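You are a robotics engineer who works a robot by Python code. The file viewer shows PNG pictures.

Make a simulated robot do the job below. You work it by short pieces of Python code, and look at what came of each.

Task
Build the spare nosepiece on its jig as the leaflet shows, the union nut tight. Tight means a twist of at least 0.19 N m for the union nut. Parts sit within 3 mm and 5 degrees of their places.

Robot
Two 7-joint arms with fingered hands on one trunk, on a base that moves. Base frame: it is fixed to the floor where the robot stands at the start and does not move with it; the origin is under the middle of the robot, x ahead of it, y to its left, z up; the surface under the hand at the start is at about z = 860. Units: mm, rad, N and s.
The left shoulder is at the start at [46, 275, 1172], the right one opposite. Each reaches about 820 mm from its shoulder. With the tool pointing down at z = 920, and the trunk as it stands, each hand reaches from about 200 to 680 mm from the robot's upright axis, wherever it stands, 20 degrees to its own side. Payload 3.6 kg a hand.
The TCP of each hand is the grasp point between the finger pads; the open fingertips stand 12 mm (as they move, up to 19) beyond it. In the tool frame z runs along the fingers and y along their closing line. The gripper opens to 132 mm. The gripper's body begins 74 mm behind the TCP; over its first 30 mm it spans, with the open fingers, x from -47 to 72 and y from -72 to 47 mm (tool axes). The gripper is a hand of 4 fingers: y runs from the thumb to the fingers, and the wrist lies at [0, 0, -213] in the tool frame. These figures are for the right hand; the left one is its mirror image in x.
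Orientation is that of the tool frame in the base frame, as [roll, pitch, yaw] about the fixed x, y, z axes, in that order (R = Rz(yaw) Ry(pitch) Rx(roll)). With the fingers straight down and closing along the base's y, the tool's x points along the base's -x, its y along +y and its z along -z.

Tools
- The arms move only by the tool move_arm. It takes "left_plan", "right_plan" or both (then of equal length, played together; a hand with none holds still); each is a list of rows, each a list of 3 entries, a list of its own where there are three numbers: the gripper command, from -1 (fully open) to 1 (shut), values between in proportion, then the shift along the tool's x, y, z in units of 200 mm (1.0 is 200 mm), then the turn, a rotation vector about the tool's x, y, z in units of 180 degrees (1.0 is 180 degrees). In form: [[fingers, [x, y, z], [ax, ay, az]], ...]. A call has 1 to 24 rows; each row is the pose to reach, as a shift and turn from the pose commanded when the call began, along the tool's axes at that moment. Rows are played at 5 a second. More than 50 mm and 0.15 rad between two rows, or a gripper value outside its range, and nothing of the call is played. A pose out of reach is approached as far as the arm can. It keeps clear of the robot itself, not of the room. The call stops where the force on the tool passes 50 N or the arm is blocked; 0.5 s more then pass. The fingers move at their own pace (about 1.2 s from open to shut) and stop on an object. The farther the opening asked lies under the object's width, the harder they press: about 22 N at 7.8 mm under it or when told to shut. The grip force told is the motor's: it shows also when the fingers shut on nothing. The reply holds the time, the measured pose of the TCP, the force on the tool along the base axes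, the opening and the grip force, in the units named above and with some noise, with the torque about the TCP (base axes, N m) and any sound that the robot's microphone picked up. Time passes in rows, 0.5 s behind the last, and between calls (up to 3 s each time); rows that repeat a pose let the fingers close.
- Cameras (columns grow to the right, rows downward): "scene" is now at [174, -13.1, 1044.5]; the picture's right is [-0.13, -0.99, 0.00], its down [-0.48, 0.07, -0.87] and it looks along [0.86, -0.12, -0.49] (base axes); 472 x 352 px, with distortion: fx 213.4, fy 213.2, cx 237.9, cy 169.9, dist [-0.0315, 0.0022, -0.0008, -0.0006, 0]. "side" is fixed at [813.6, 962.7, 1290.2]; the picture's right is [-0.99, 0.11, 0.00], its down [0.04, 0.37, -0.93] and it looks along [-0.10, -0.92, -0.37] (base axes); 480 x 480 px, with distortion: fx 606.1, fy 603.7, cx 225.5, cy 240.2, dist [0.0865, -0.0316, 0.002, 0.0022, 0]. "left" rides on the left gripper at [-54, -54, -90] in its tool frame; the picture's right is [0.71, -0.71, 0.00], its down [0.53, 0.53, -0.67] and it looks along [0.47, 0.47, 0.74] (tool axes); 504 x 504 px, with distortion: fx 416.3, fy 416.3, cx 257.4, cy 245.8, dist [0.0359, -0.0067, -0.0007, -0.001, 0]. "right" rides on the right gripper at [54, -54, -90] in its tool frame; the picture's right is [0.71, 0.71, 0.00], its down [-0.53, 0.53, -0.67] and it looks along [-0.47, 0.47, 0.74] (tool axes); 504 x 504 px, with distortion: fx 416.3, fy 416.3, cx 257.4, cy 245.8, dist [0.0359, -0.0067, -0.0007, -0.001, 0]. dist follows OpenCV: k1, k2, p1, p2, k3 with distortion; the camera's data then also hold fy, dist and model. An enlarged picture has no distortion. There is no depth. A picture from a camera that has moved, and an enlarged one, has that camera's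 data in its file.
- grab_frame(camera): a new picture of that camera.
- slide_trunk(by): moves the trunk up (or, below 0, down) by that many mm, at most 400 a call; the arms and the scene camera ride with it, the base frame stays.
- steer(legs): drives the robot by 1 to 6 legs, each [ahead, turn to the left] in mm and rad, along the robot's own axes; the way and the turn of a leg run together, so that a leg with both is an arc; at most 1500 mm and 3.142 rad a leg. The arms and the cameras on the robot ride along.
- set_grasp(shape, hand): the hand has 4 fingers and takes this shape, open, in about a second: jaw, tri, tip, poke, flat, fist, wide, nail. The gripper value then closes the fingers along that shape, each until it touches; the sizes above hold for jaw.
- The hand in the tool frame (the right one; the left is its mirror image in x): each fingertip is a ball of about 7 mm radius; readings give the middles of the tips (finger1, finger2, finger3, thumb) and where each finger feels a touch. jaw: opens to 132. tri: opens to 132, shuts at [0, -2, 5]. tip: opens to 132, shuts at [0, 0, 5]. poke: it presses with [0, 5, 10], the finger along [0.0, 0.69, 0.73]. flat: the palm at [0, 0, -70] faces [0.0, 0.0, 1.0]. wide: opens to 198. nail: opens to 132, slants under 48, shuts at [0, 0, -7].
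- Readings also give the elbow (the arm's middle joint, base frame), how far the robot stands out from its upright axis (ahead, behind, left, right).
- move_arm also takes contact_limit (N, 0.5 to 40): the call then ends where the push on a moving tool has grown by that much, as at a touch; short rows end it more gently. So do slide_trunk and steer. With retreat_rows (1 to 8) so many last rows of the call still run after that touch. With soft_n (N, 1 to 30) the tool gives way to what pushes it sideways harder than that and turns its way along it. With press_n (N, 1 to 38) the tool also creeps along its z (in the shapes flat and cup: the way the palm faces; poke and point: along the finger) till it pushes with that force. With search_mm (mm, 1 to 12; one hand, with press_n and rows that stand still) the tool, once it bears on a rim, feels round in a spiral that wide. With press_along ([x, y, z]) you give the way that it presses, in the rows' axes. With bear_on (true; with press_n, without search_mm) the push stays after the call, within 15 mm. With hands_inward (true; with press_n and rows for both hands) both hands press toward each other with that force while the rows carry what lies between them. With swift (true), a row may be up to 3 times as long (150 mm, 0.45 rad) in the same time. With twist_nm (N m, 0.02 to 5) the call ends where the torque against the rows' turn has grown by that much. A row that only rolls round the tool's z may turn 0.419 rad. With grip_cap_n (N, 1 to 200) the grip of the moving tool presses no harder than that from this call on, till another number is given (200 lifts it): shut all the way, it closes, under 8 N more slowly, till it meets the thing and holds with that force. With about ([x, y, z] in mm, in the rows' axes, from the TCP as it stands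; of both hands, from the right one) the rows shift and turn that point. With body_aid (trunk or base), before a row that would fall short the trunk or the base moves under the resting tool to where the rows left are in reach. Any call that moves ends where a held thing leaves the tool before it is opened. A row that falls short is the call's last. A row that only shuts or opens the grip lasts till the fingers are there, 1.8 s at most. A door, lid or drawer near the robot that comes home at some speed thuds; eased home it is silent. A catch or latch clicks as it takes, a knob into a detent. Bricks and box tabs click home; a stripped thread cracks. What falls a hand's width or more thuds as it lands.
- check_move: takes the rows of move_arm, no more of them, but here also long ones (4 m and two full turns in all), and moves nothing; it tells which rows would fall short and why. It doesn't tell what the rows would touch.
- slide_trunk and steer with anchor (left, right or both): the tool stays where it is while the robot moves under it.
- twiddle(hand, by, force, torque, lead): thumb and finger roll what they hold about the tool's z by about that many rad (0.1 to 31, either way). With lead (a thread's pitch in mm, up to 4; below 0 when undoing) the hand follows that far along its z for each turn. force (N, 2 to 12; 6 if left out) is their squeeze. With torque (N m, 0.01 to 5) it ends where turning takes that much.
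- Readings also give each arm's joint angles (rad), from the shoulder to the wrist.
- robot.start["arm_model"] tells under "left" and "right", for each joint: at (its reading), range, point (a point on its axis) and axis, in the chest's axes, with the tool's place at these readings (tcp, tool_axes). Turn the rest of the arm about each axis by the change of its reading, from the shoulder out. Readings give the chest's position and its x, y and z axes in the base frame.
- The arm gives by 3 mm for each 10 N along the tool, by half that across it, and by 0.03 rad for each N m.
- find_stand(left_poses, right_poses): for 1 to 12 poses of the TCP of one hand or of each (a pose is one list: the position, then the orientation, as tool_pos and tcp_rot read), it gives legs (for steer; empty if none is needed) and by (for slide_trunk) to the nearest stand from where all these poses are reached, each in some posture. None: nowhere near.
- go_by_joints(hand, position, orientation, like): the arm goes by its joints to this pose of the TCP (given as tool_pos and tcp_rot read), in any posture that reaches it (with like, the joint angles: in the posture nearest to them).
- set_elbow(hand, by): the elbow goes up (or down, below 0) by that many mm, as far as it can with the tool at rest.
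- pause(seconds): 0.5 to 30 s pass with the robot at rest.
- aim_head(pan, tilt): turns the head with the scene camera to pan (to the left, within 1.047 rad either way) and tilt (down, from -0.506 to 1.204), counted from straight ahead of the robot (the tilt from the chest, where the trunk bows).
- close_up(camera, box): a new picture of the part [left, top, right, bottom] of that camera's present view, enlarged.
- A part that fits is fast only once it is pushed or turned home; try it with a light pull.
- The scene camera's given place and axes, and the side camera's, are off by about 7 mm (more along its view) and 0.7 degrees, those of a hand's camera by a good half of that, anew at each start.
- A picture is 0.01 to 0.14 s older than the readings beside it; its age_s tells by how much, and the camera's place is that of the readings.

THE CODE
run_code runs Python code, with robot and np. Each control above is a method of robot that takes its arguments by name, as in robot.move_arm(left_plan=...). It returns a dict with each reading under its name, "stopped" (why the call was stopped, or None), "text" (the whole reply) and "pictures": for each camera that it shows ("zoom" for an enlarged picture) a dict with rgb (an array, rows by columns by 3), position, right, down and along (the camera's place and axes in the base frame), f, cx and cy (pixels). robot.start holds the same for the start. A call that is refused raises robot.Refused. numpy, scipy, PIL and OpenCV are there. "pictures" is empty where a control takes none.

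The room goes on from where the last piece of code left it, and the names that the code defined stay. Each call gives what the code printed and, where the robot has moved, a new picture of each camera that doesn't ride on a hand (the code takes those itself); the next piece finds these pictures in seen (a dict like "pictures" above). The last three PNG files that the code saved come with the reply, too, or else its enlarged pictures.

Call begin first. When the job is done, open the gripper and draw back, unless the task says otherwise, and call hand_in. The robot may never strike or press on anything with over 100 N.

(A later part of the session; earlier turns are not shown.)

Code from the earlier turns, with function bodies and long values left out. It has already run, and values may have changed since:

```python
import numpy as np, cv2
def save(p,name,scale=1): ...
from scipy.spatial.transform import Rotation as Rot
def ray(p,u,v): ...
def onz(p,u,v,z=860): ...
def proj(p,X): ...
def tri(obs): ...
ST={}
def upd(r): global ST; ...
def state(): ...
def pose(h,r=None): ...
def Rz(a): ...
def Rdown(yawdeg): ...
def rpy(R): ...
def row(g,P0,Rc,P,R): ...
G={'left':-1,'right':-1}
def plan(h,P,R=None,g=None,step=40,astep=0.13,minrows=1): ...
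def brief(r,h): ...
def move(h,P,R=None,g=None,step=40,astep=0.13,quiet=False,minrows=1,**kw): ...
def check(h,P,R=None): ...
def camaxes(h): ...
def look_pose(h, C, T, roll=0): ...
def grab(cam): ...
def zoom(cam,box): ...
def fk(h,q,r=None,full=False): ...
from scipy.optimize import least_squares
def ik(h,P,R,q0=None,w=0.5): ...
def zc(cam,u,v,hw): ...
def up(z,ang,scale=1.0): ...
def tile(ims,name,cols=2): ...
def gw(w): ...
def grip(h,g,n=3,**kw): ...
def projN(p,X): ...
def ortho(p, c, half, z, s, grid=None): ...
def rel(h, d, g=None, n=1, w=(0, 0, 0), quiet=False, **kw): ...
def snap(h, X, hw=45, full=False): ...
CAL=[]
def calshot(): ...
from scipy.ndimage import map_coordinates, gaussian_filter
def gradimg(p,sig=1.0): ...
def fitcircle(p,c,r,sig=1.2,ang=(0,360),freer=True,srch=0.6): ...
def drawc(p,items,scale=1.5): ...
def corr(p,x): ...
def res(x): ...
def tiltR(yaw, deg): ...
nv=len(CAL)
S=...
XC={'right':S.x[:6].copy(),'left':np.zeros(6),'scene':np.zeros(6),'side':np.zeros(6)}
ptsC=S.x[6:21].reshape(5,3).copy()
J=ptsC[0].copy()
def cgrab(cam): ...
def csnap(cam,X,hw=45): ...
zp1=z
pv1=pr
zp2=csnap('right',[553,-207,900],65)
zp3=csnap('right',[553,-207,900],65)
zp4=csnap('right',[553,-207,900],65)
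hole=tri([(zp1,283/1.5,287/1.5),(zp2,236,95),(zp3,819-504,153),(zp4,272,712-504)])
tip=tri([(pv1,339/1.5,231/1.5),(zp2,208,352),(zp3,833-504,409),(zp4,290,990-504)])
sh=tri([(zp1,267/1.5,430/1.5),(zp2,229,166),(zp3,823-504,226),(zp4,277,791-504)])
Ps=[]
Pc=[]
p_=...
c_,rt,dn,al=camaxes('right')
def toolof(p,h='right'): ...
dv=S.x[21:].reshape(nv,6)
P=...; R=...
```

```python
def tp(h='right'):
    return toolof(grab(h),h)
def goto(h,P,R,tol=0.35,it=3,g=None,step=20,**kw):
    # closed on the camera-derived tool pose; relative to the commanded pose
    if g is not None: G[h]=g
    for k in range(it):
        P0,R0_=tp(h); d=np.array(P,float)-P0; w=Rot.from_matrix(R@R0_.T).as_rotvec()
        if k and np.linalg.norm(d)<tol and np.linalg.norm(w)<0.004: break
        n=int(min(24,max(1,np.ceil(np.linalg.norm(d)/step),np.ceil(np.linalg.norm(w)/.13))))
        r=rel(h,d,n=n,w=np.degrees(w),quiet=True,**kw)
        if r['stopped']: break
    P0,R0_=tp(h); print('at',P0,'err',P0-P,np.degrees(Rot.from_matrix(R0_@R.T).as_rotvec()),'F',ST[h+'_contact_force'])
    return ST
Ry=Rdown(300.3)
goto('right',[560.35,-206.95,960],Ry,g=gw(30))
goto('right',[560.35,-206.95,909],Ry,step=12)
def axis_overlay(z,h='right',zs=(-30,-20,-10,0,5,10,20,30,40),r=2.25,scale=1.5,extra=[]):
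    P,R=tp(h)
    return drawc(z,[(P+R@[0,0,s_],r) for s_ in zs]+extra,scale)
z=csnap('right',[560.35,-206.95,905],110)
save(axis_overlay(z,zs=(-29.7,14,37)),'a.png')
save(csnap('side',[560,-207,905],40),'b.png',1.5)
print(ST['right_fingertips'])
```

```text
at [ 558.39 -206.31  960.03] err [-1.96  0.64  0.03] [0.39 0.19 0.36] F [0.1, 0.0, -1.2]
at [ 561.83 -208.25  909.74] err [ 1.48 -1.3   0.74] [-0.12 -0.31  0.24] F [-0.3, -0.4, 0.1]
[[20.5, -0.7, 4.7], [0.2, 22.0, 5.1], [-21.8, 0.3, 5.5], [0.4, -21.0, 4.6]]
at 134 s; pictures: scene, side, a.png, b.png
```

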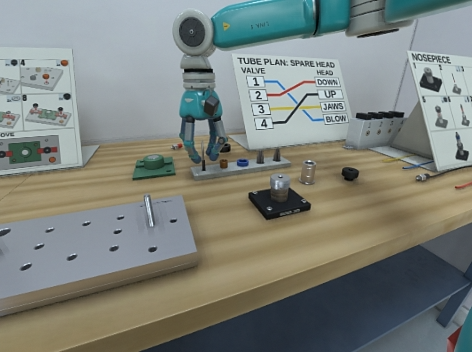

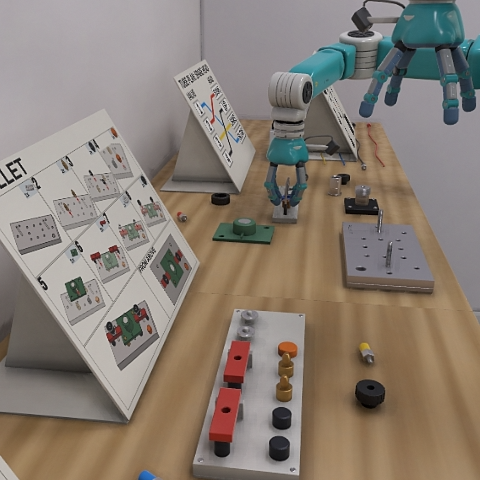

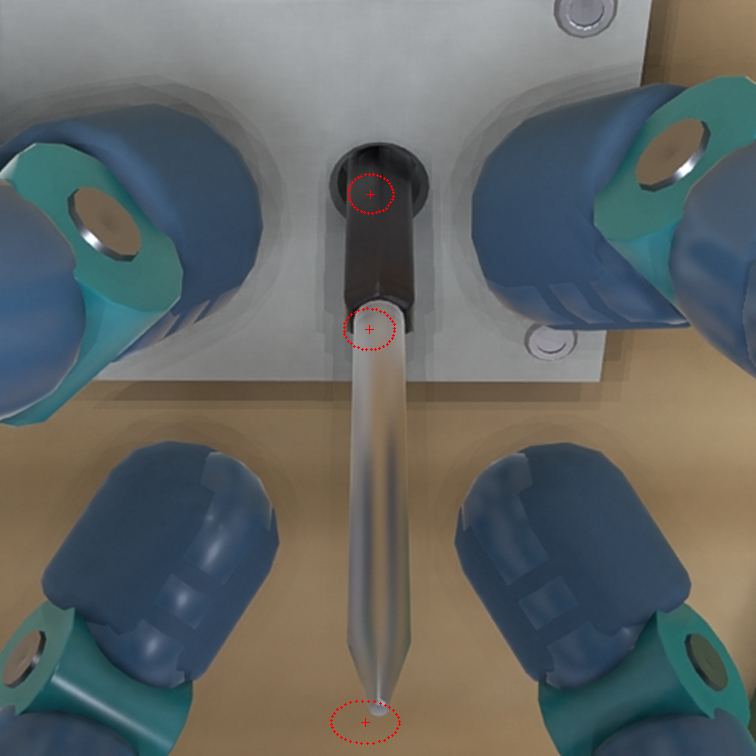

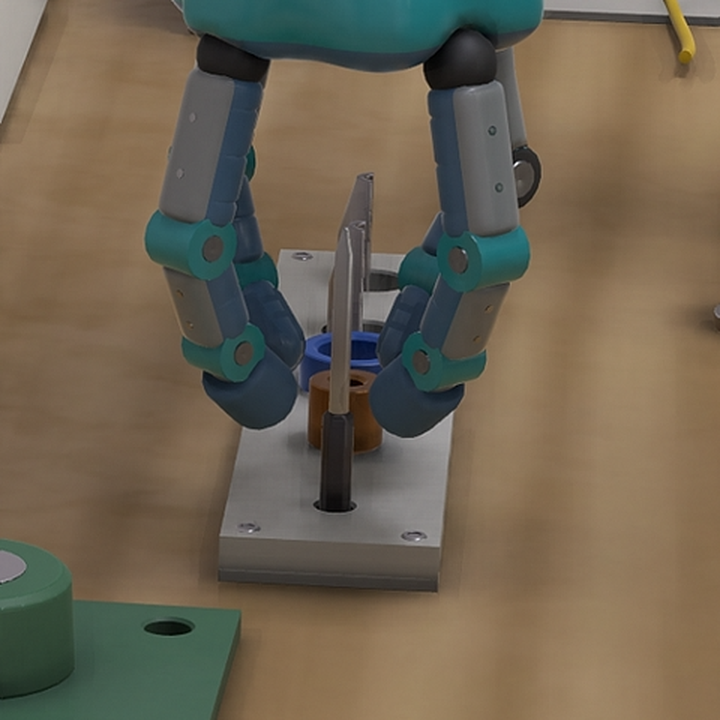

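```python
def tipin(z,guess):
    u=proj(z,guess); im=z['rgb'].astype(float); b=gaussian_filter(im[...,2]-0.6*im[...,0],2.5)
    x0,y0=int(u[0]),int(u[1]); w=b[y0-30:y0+30,x0-30:x0+30]; k=np.unravel_index(w.argmax(),w.shape)
    return np.array([x0-30+k[1],y0-30+k[0]])
cum=np.zeros(3)
for d in ([0,0,0],[-.5,0,0],[-.5,0,0],[-.5,0,0],[-.5,0,0],[0,.5,0],[0,.5,0],[0,.5,0],[.5,0,0],[.5,0,0],[0,0,0]):
    r=rel('right',d,quiet=True); cum+=d
    z=csnap('right',tip[0],42); P,R=tp(); X=onz(z,*tipin(z,tip[0]),938.7)
    print(cum,'cam',P,np.degrees(Rot.from_matrix(R@Ry.T).as_rotvec()),'read',r['right_tool_pos'],'tip',X[:2],'rel',(X-P)[:2],r['chest position'])
```

```text
[0. 0. 0.] cam [ 561.78 -208.11  909.67] [-0.13 -0.33  0.29] read [561.5, -208.4, 909.0] tip [ 560.71 -206.54] rel [-1.07  1.57] [23.4, 21.1, 1140.9]
[-0.5  0.   0. ] cam [ 561.78 -208.1   909.67] [-0.13 -0.33  0.3 ] read [561.5, -208.3, 909.0] tip [ 560.69 -206.64] rel [-1.09  1.46] [23.4, 21.1, 1140.9]
[-1.  0.  0.] cam [ 559.89 -207.73  909.96] [-0.07 -0.26  0.36] read [559.8, -207.7, 909.0] tip [ 559.9  -206.76] rel [0.01 0.97] [23.4, 21.1, 1140.9]
[-1.5  0.   0. ] cam [ 560.11 -207.76  910.08] [-0.07 -0.27  0.33] read [560.0, -207.7, 909.2] tip [ 560.48 -206.96] rel [0.37 0.8 ] [23.5, 21.1, 1140.9]
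[-2.  0.  0.] cam [ 559.62 -207.88  909.69] [-0.07 -0.28  0.32] read [559.6, -207.8, 908.8] tip [ 559.46 -206.83] rel [-0.16  1.05] [23.4, 21.1, 1140.9]
[-2.   0.5  0. ] cam [ 559.6  -207.99  909.58] [-0.08 -0.27  0.32] read [559.5, -207.9, 908.7] tip [ 560.31 -206.96] rel [0.71 1.03] [23.4, 21.1, 1140.9]
[-2.  1.  0.] cam [ 559.28 -205.64  911.43] [-0.11 -0.3   0.4 ] read [559.0, -206.3, 908.5] tip [ 562.21 -206.26] rel [ 2.93 -0.62] [23.4, 21.1, 1140.9]
[-2.   1.5  0. ] cam [ 559.27 -205.68  911.23] [-0.13 -0.3   0.38] read [559.0, -206.4, 908.3] tip [ 561.79 -206.36] rel [ 2.52 -0.68] [23.4, 21.1, 1140.9]
[-1.5  1.5  0. ] cam [ 560.92 -206.15  910.47] [-0.1  -0.33  0.38] read [560.9, -205.4, 908.8] tip [ 561.88 -206.44] rel [ 0.96 -0.29] [23.5, 21.1, 1140.9]
[-1.   1.5  0. ] cam [ 561.85 -204.9   910.57] [-0.27 -0.29  0.39] read [561.1, -205.2, 909.3] tip [ 561.71 -206.12] rel [-0.14 -1.22] [23.5, 21.2, 1140.9]
[-1.   1.5  0. ] cam [ 561.84 -205.03  910.46] [-0.28 -0.28  0.38] read [561.1, -205.3, 909.2] tip [ 562.19 -206.25] rel [ 0.35 -1.23] [23.4, 21.1, 1140.9]
at 139 s; pictures: scene, side, 263_zoom.png, 267_zoom.png, 271_zoom.png
```

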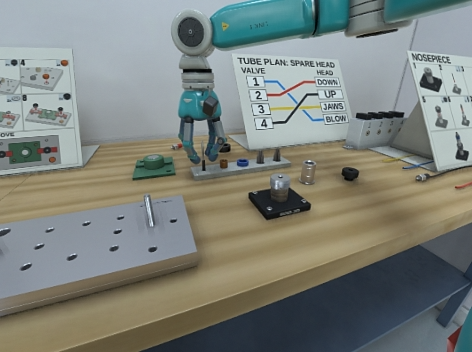

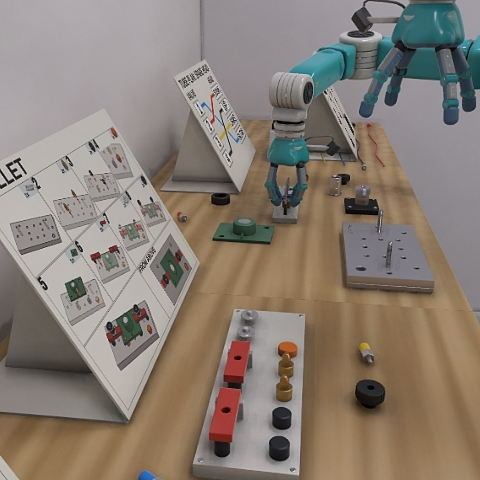

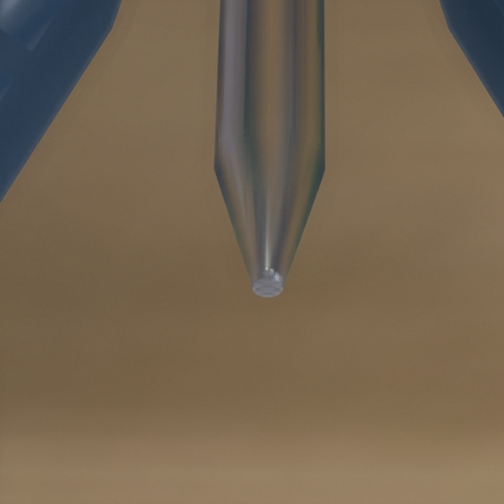

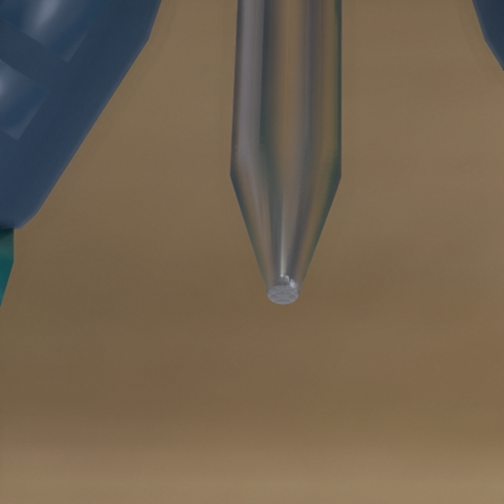

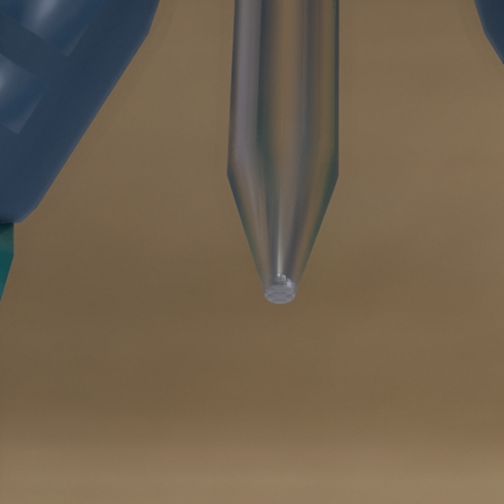

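```python
r=rel('right',[0,-.8,0],quiet=True)
z=csnap('right',[560.35,-206.95,905],110); im1=axis_overlay(z,zs=(-29.7,14,37),scale=1.3)
r=grip('right',1,grip_cap_n=12); print(r.get('right_touch'),r['right_fingertips'],r['right_mean force'])
z=csnap('right',[560.35,-206.95,905],110); im2=axis_overlay(z,zs=(-29.7,14,37),scale=1.3)
tile([im1,im2],'a.png')
save(csnap('side',[560,-207,905],40),'b.png',1.5)
```

```text
t 141.2 right P [ 560.  -207.1  907.9] rpy [179.85   0.34 120.66] F [-0.5, -0.1, -0.6] T [0.01, 0.0, 0.01] w 0.3 gf 12.0 stopped None
[[0.9, -0.1, 6.7], [-1.0, 2.9, 5.0], [-3.8, 1.2, 5.1], [0.2, -1.0, 4.5]] [[4.9, -0.3, 6.6], [-0.6, 6.6, 5.9], [-7.1, -0.9, 4.9], [-0.6, -5.1, 3.7]] [0.12, -0.12, 0.04]
at 141 s; pictures: scene, side, a.png, b.png
```

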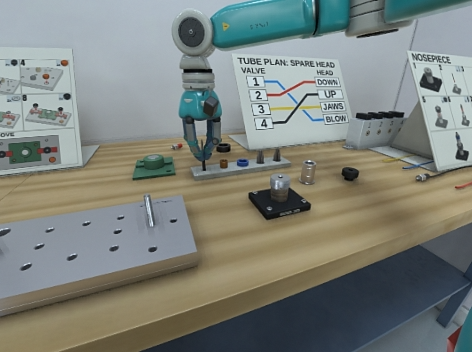

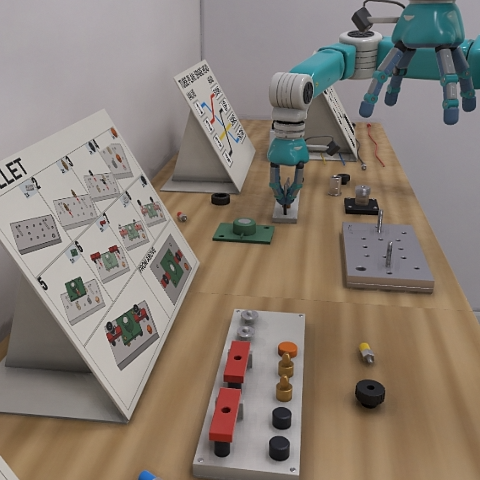

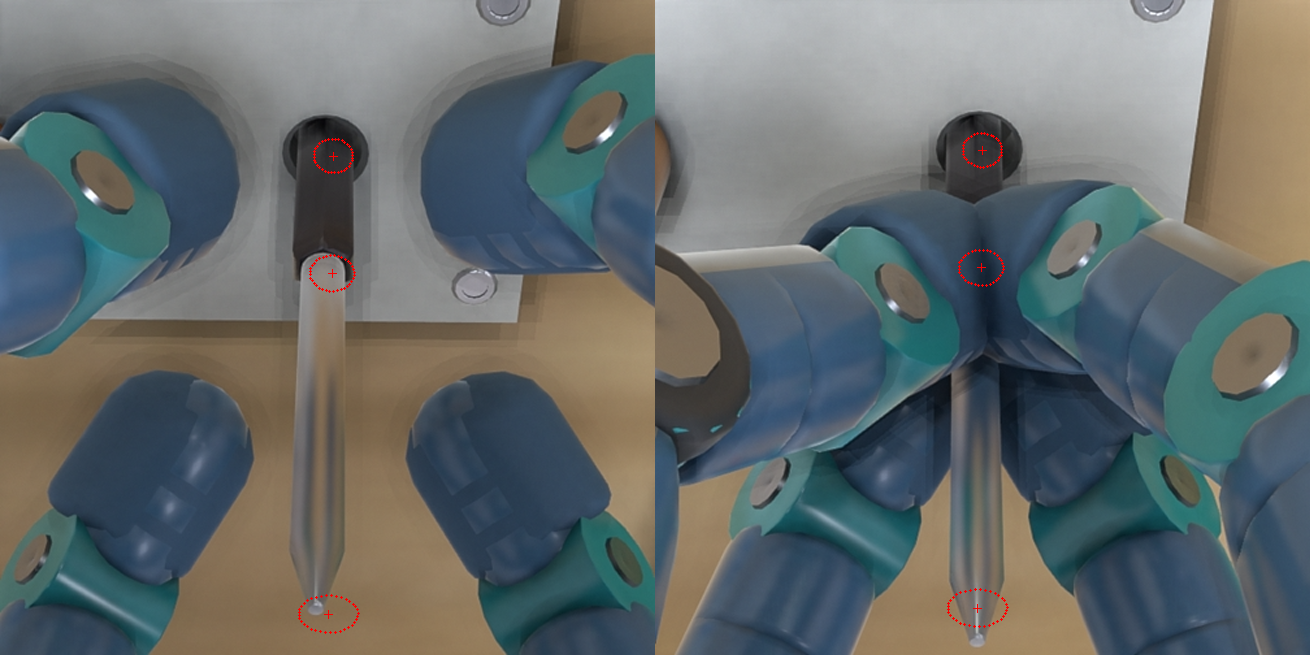

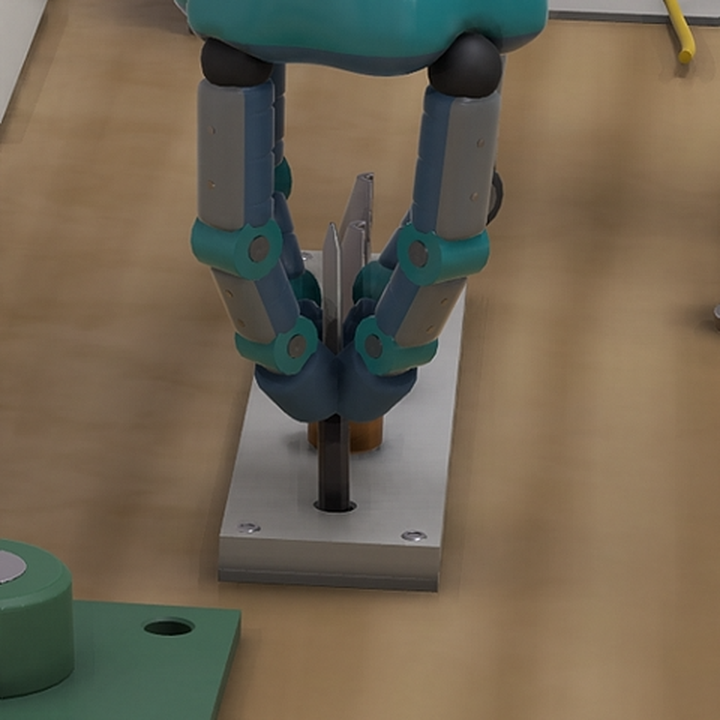

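```python
r=rel('right',[0,0,14],n=7,contact_limit=6)
r=rel('right',[0,0,56],n=5)
P,R=tp()
z=csnap('right',P+R@[0,0,10],110); save(axis_overlay(z,zs=(-29.7,14,44)),'a.png')
save(csnap('side',P+R@[0,0,10],40),'b.png',1.5)
for C in ([430,-70,985],[440,-60,1000],[420,-90,1000]):
  for roll in (-120,-90,-60,-30,0,30,60,90,120,180):
    Pl,Rl=look_pose('left',np.array(C),J+[0,0,25],roll)
    q,e=ik('left',Pl,Rl,w=2)
    if e<2: print(C,roll,Pl,Rl[:,2],q,fk('left',q,full=True)[2][3])
```

```text
t 142.9 right P [ 560.  -207.6  922.7] rpy [179.79   0.17 120.72] F [-0.4, 0.0, -0.4] T [-0.03, 0.01, 0.03] w 0.3 gf 11.9 stopped None
t 144.4 right P [ 560.8 -206.7  979.5] rpy [179.79   0.17 120.72] F [0.1, 0.5, -0.9] T [0.0, -0.03, 0.0] w 0.3 gf 12.1 stopped None
[430, -70, 985] 0 [ 401.85 -180.03  952.86] [-0.14 -0.54 -0.83] [ 1.61 -0.06 -1.23  1.07 -1.36  1.07  1.74] [ 322.68  203.32 1131.77]
[430, -70, 985] 30 [ 403.44 -180.55  953.3 ] [ 0.18 -0.64 -0.74] [ 1.16 -0.14 -0.9   1.45 -2.27  1.26  1.62] [ 290.4   217.77 1011.43]
[430, -70, 985] 60 [ 404.55 -181.14  954.48] [ 0.4  -0.76 -0.51] [ 0.79 -0.2  -0.87  1.66 -2.73  1.12  1.17] [224.43 218.57 925.98]
[430, -70, 985] 90 [ 404.89 -181.65  956.1 ] [ 0.47 -0.86 -0.18] [ 0.4  -0.29 -0.81  1.67 -2.76  0.74  0.36] [134.92 202.41 873.12]
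[430, -70, 985] 120 [ 404.35 -181.94  957.72] [ 0.36 -0.92  0.14] [ 0.54 -0.11 -0.94  1.51 -1.85  0.2  -0.67] [172.91 254.08 878.08]
[430, -70, 985] 180 [ 401.45 -181.62  959.34] [-0.22 -0.86  0.47] [ 0.94 -0.35 -0.71  0.47 -0.52  1.3  -2.85] [239.58 171.95 966.6 ]
[440, -60, 1000] 0 [ 408.48 -167.11  961.72] [-0.14 -0.49 -0.86] [ 1.65 -0.05 -1.23  1.04 -1.32  1.14  1.69] [ 323.58  202.74 1145.54]
[440, -60, 1000] 30 [ 410.05 -167.71  962.14] [ 0.17 -0.61 -0.77] [ 1.24 -0.09 -0.92  1.45 -2.18  1.27  1.6 ] [ 303.76  227.05 1033.35]
[440, -60, 1000] 60 [ 411.12 -168.41  963.31] [ 0.38 -0.75 -0.54] [ 0.87 -0.15 -0.86  1.68 -2.65  1.16  1.16] [244.63 231.57 941.32]
[440, -60, 1000] 90 [ 411.41 -169.01  964.91] [ 0.44 -0.87 -0.22] [ 0.51 -0.22 -0.8   1.71 -2.7   0.8   0.41] [163.87 223.29 880.52]
[440, -60, 1000] 120 [ 410.84 -169.36  966.5 ] [ 0.33 -0.94  0.1 ] [ 0.58 -0.07 -0.9   1.55 -1.93  0.3  -0.56] [184.04 265.63 882.96]
[440, -60, 1000] 180 [ 407.92 -169.02  968.1 ] [-0.26 -0.87  0.42] [ 0.89 -0.35 -0.47  0.59 -0.87  1.33 -2.67] [235.78 179.24 957.35]
[420, -90, 1000] 0 [ 395.91 -196.62  955.46] [-0.1  -0.45 -0.89] [ 1.69 -0.16 -1.23  0.95 -1.39  1.15  1.8 ] [ 310.04  168.1  1147.1 ]
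[420, -90, 1000] 30 [ 397.5  -197.14  955.88] [ 0.22 -0.55 -0.8 ] [ 1.29 -0.19 -0.95  1.37 -2.26  1.3   1.71] [ 296.65  192.83 1043.49]
[420, -90, 1000] 60 [ 398.6  -197.83  957.03] [ 0.44 -0.69 -0.57] [ 0.93 -0.23 -0.95  1.6  -2.77  1.19  1.31] [247.67 205.08 955.93]
[420, -90, 1000] 120 [ 398.34 -198.97  960.16] [ 0.39 -0.92  0.05] [ 0.45 -0.23 -0.86  1.53 -2.29  0.39 -0.45] [146.83 219.16 872.88]
[420, -90, 1000] 180 [ 395.39 -198.91  961.72] [-0.21 -0.91  0.36] [ 0.83 -0.35 -0.6   0.7  -0.85  1.15 -2.67] [224.18 178.8  945.4 ]
at 144 s; pictures: scene, side, a.png, b.png
```

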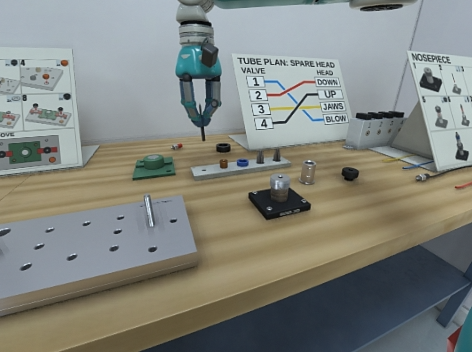

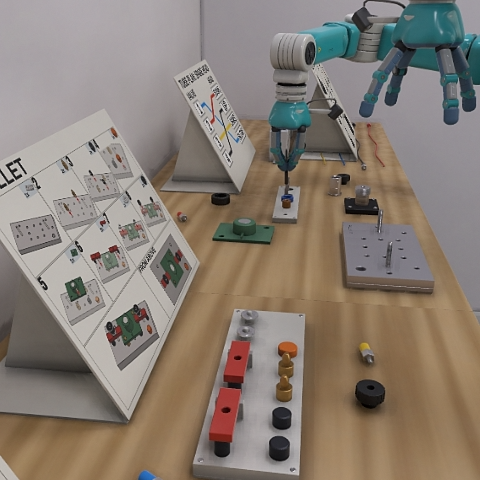

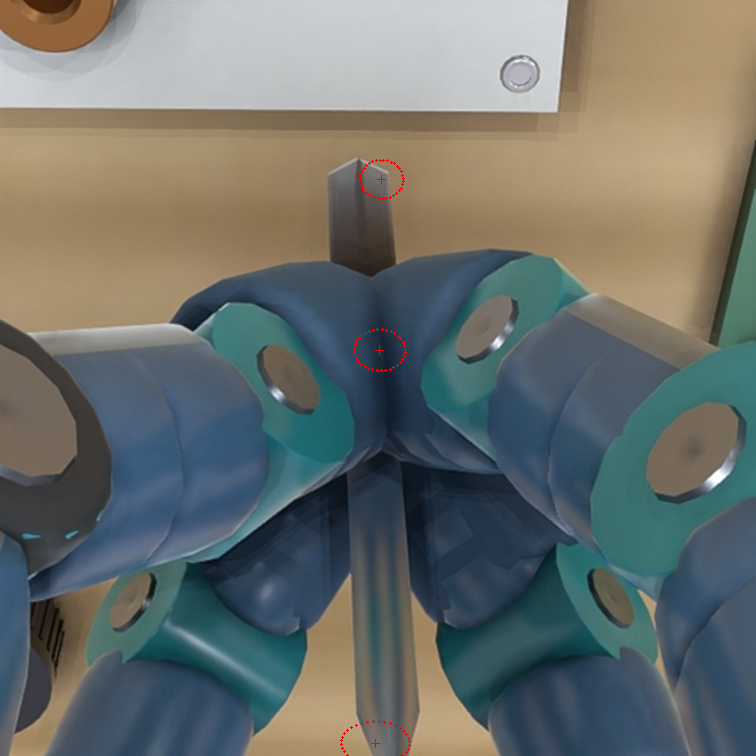

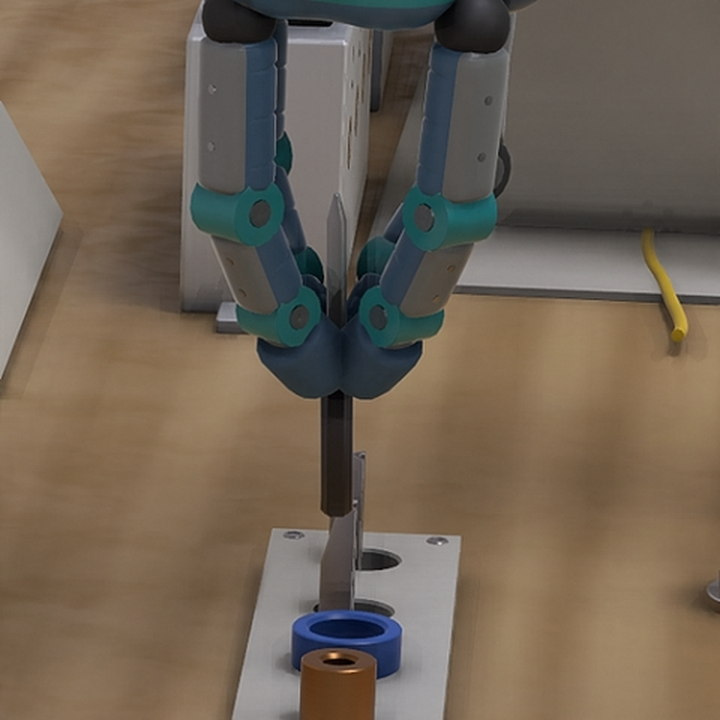

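```python
r=move('right',[383,-253.7,985],Ry,step=25)
print(r['right_joint angles'])
zs1=csnap('side',J+[0,0,30],40); zc1=csnap('scene',J+[0,0,5],40)
zsT=csnap('side',[545,-270,885],40); zcT=csnap('scene',[545,-270,885],60)
its=[(J,4.5),(J,15)]+[(ptsC[k],3.6) for k in range(1,5)]
save(drawc(zs1,its,2),'a.png'); save(drawc(zc1,its,2),'b.png')
print(zs1['rgb'].shape,zc1['rgb'].shape)
```

```text
t 146.5 right P [ 381.  -252.9  985. ] rpy [179.79  -0.06 120.03] F [0.3, 0.6, 0.1] T [0.0, 0.0, -0.02] w 0.3 gf 11.7 stopped None
[1.429, 1.585, -1.279, 2.354, -1.375, 1.428, -2.459]
(480, 480, 3) (351, 472, 3)
at 146 s; pictures: scene, side, a.png, b.png
```

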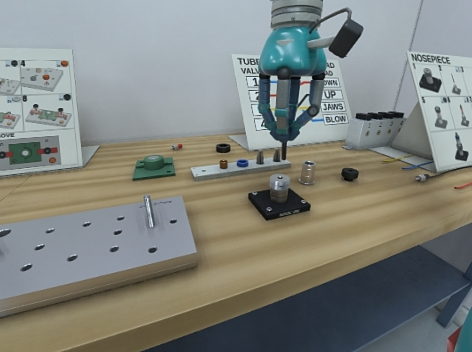

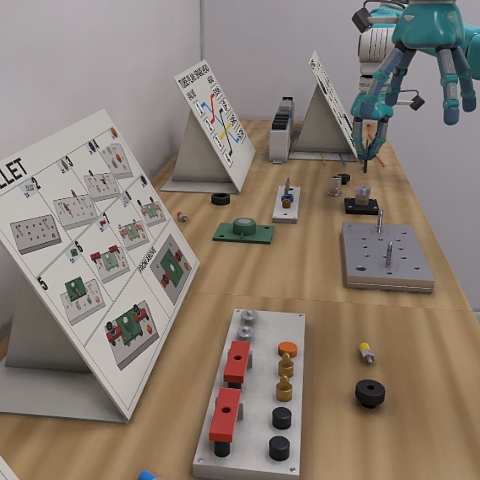

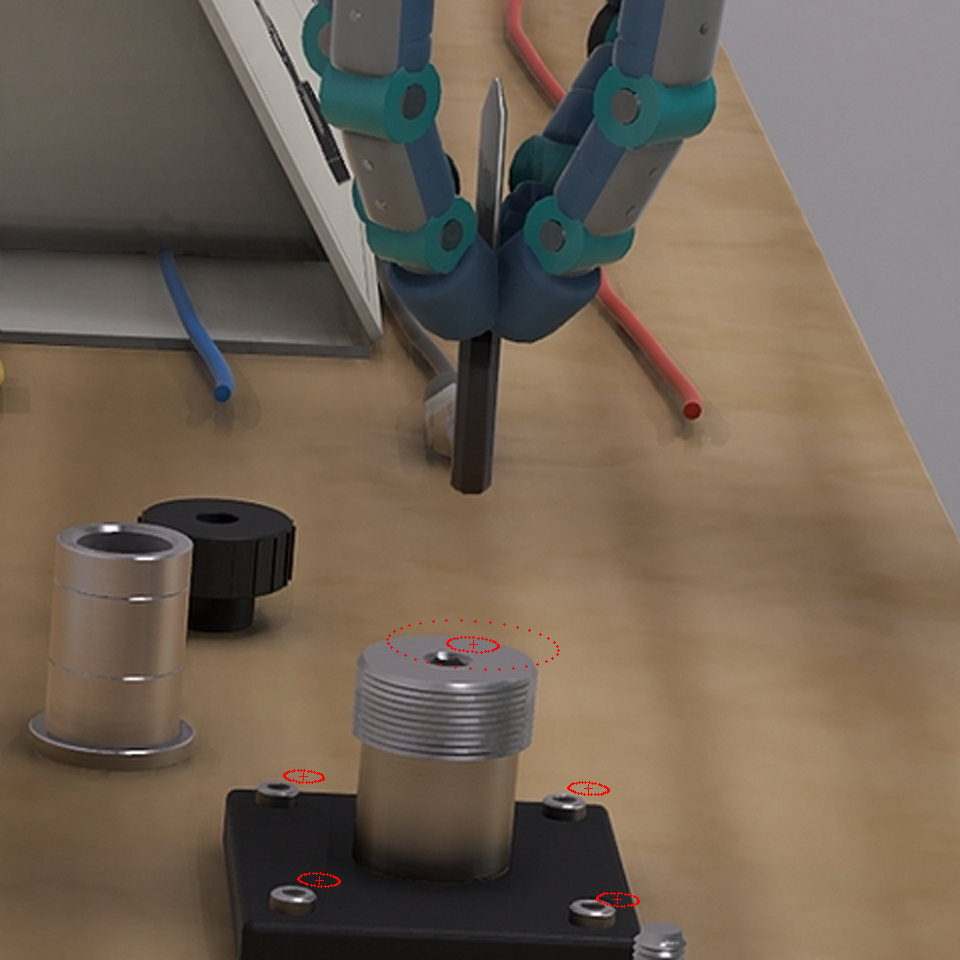

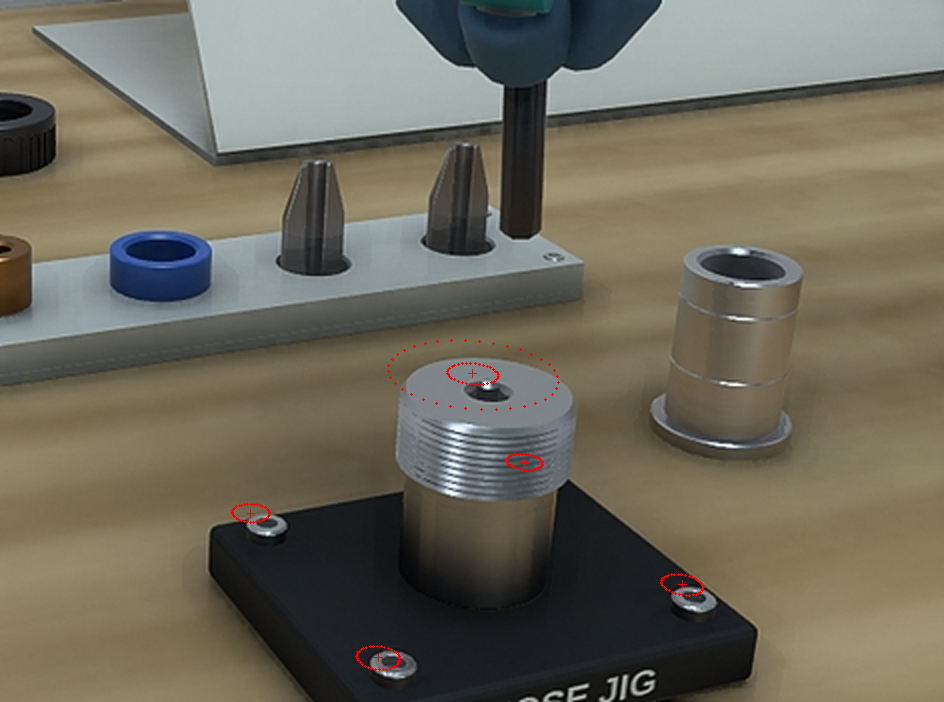

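```python
def d2(u,s=2): return (np.array(u,float)+.5)/s-.5
def fitcam(obs,x0=None):
    def f(x): return np.r_[np.concatenate([(proj(corr(p_,x),X)-uv)/w_ for p_,uv,X,w_ in obs]),x[:3]/6,x[3:]/.012]
    s_=least_squares(f,np.zeros(6),x_scale=[1,1,1,.002,.002,.002]); print(s_.x[:3],np.degrees(s_.x[3:]),s_.fun[:-6]); return s_.x
oS=[(zs1,d2((447.5,658.5)),J,.7)]+[(zs1,d2(u),ptsC[k],1.2) for k,u in ((1,(293,894)),(2,(592,908)),(3,(564,802)),(4,(277,790)))]
oC=[(zc1,d2((488,391)),J,.7)]+[(zc1,d2(u),ptsC[k],1.2) for k,u in ((1,(266,523)),(2,(393,662)),(3,(694,598)))]
xs=fitcam(oS); xcn=fitcam(oC)
Hp=np.array([560.35,-206.95,872.1])
save(drawc(corr(zsT,xs),[(Hp,5)],2),'a.png'); save(drawc(corr(zcT,xcn),[(Hp,5)],2),'b.png')
```

```text
[ 0.63  1.31 -0.7 ] [0.2  0.14 0.19] [-0.49 -0.51  0.44 -0.4   0.18  1.53 -0.45 -0.32  0.69  0.04]
[-2.95 -0.11 -7.29] [ 0.39 -0.22 -0.59] [ 0.01 -1.28  0.85  0.23  0.14  1.76 -1.    0.11]
at 146 s; pictures: a.png, b.png
```

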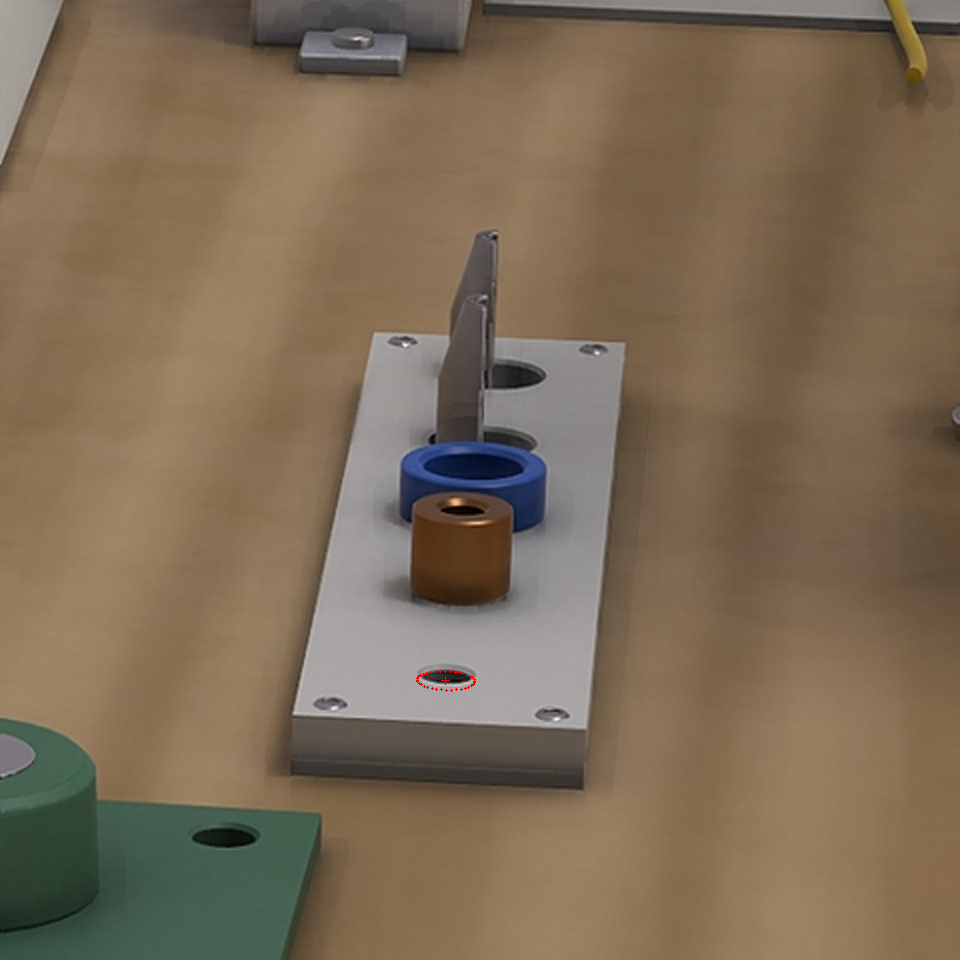

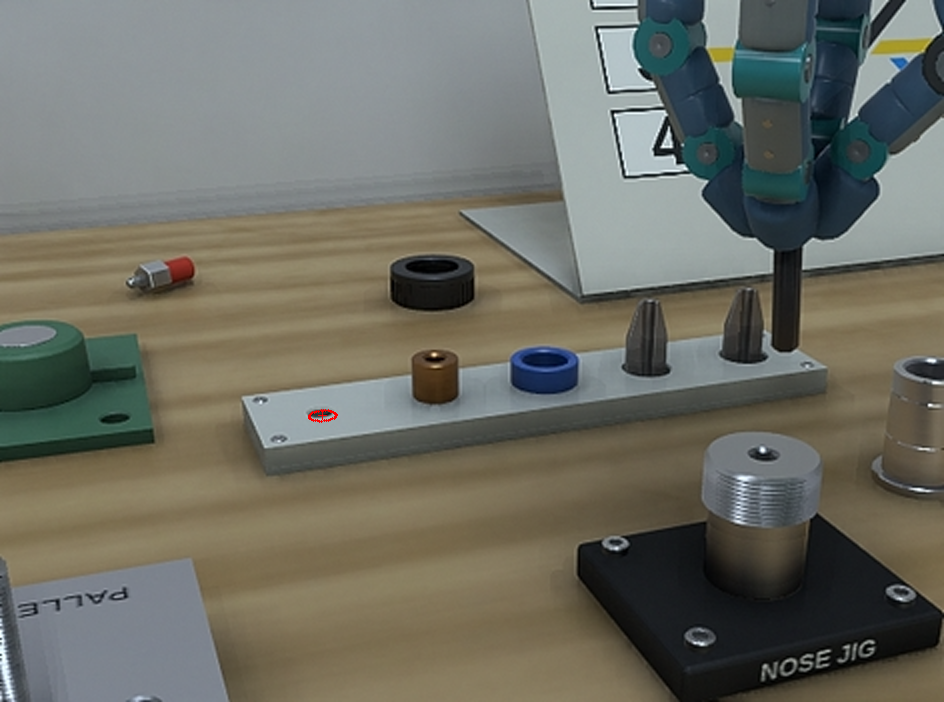

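```python
XC['side']=xs; XC['scene']=xcn
P,R=tp()
zh=csnap('right',P+R@[0,0,0],120); save(zh,'a.png',2)
zs1=csnap('side',P+R@[0,0,10],40); save(zs1,'b.png',2)
zc1=csnap('scene',J+[0,0,25],40); save(drawc(zc1,[(J,4.5)],2),'c.png')
print(P)
```

```text
[ 379.97 -252.94  986.36]
at 146 s; pictures: a.png, b.png, c.png
```

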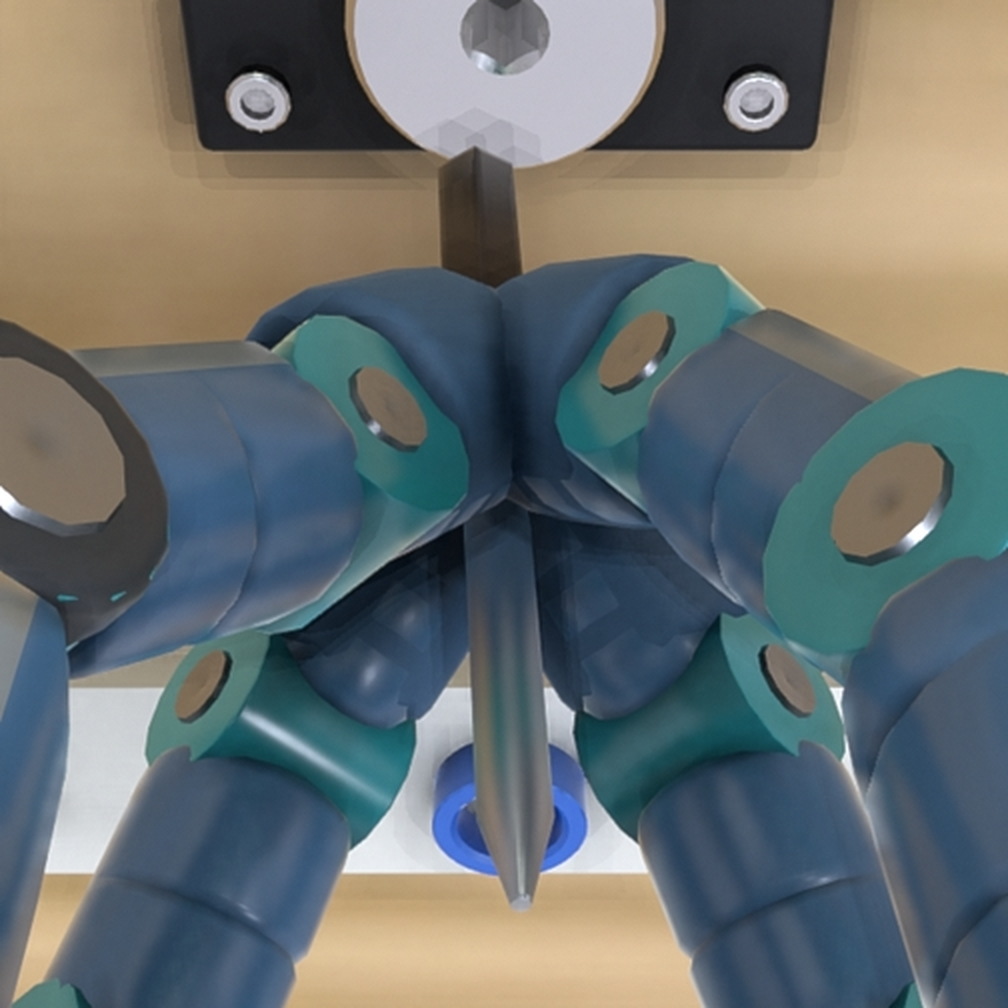

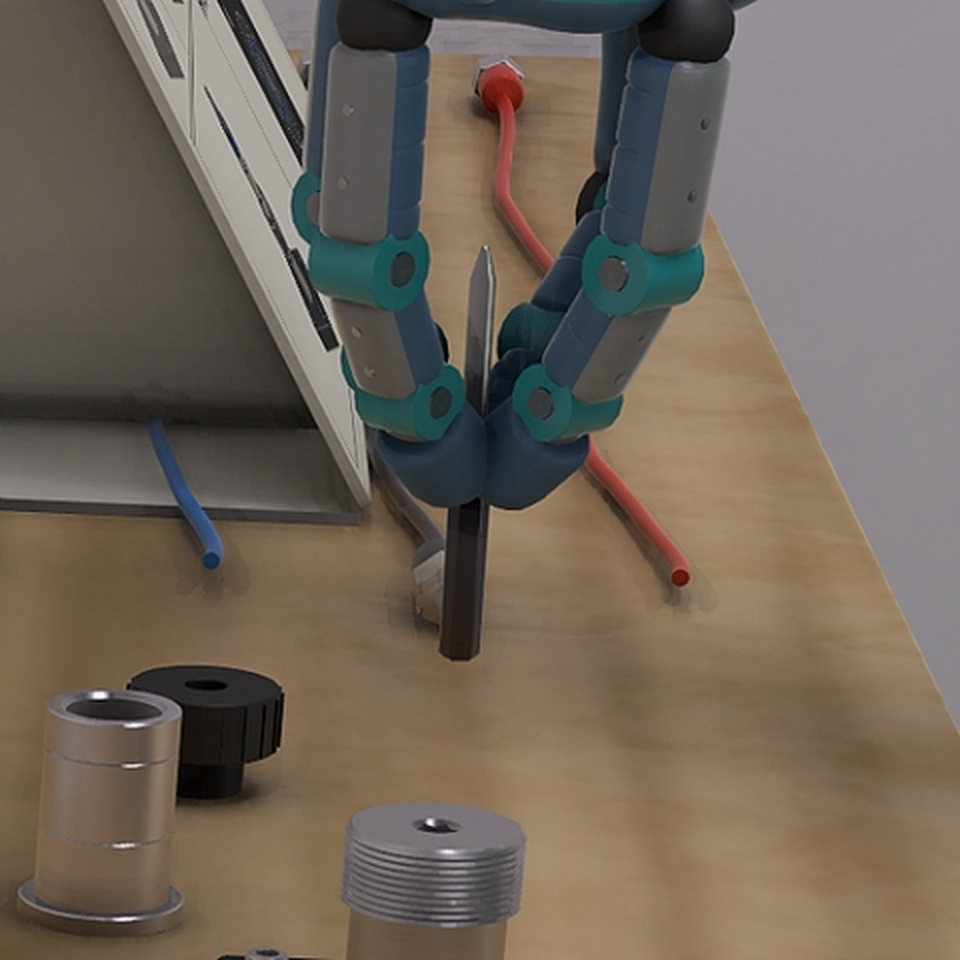

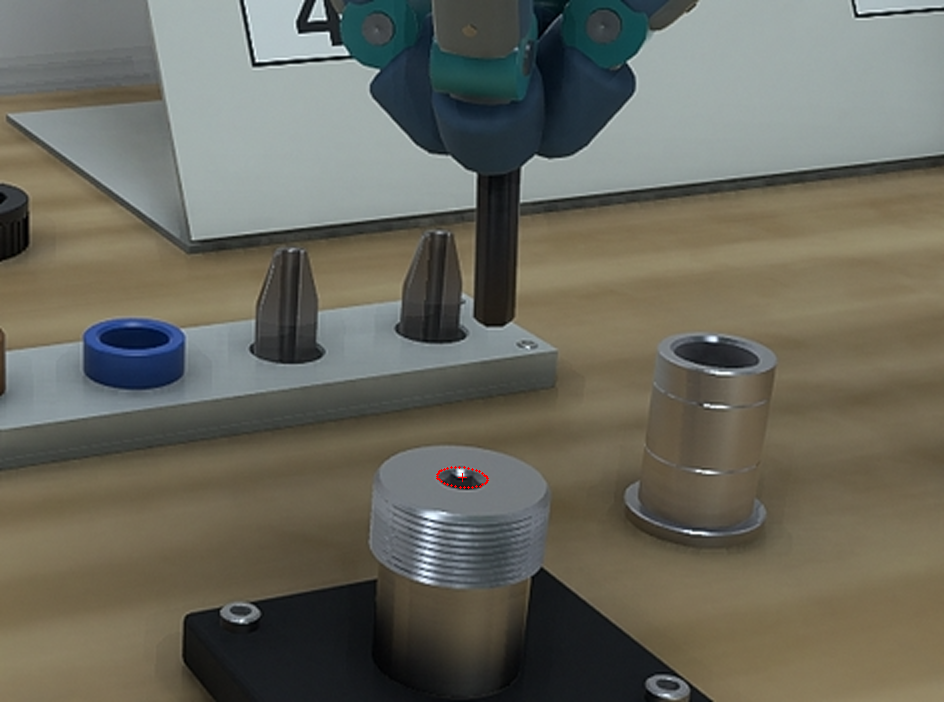

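```python
tipX=tri([(zh,*d2((521,903))),(zs1,*d2((485.5,246)))]);print(tipX)
botX=tri([(zs1,*d2((459.5,656))),(zc1,*d2((494,320)))]);print(botX,(proj(zh,botX[0])+.5)*2-.5)
def plane(p,u1,u2):
    o,a=ray(p,*u1);o,b=ray(p,*u2);n=np.cross(a,b);return o,n/np.linalg.norm(n)
o1,n1=plane(zh,d2((521,903)),d2((475.5,170))); o2,n2=plane(zs1,d2((485.5,246)),d2((459.5,656)))
ax=np.cross(n1,n2);ax/=np.linalg.norm(ax);ax*=np.sign(ax[2]);print('axis',ax,np.degrees(ax[:2]))
def lineat(o1,n1,o2,n2,z): return np.linalg.solve(np.array([n1,n2,[0,0,1.]]),[n1@o1,n2@o2,z])
print(lineat(o1,n1,o2,n2,botX[0][2]), onz(zh,*d2((505,31)),J[2]))
```

```text
(array([ 383.03, -252.7 , 1017.11]), [0.24, 0.24])
(array([ 380.59, -255.58,  942.84]), [0.04, 0.04]) [478.08 183.68]
axis [0.04 0.04 1.  ] [2.05 2.35]
[ 380.53 -255.72  942.84] [ 381.88 -253.65  912.1 ]
at 146 s; pictures: none, as the robot has not moved
```

```python
r=rel('right',[0.6,0.1,-26.5],n=8,w=(2.35,-2.05,0))
def views(X=None,hw=42,marks=None,name='a.png',hws=40,sc=1.5):
    X=J if X is None else np.array(X,float)
    global VH,VS,VC
    VH=csnap('right',X,hw); VS=csnap('side',X+[0,0,10],hws); VC=csnap('scene',X+[0,0,8],30)
    marks=marks if marks is not None else []
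    save(drawc(VH,marks,2),'a.png'); save(drawc(VS,marks,2),'b.png'); save(drawc(VC,marks,2),'c.png')
views(marks=[(J,4.5)])
print(tp()[0])
```

```text
t 148.6 right P [ 383.2 -252.2  956.8] rpy [177.22  -0.97 120.21] F [-0.1, -0.4, -0.4] T [0.01, 0.03, 0.01] w 0.5 gf 12.1 stopped None
[ 382.6  -251.76  958.87]
at 149 s; pictures: scene, side, a.png, b.png, c.png
```

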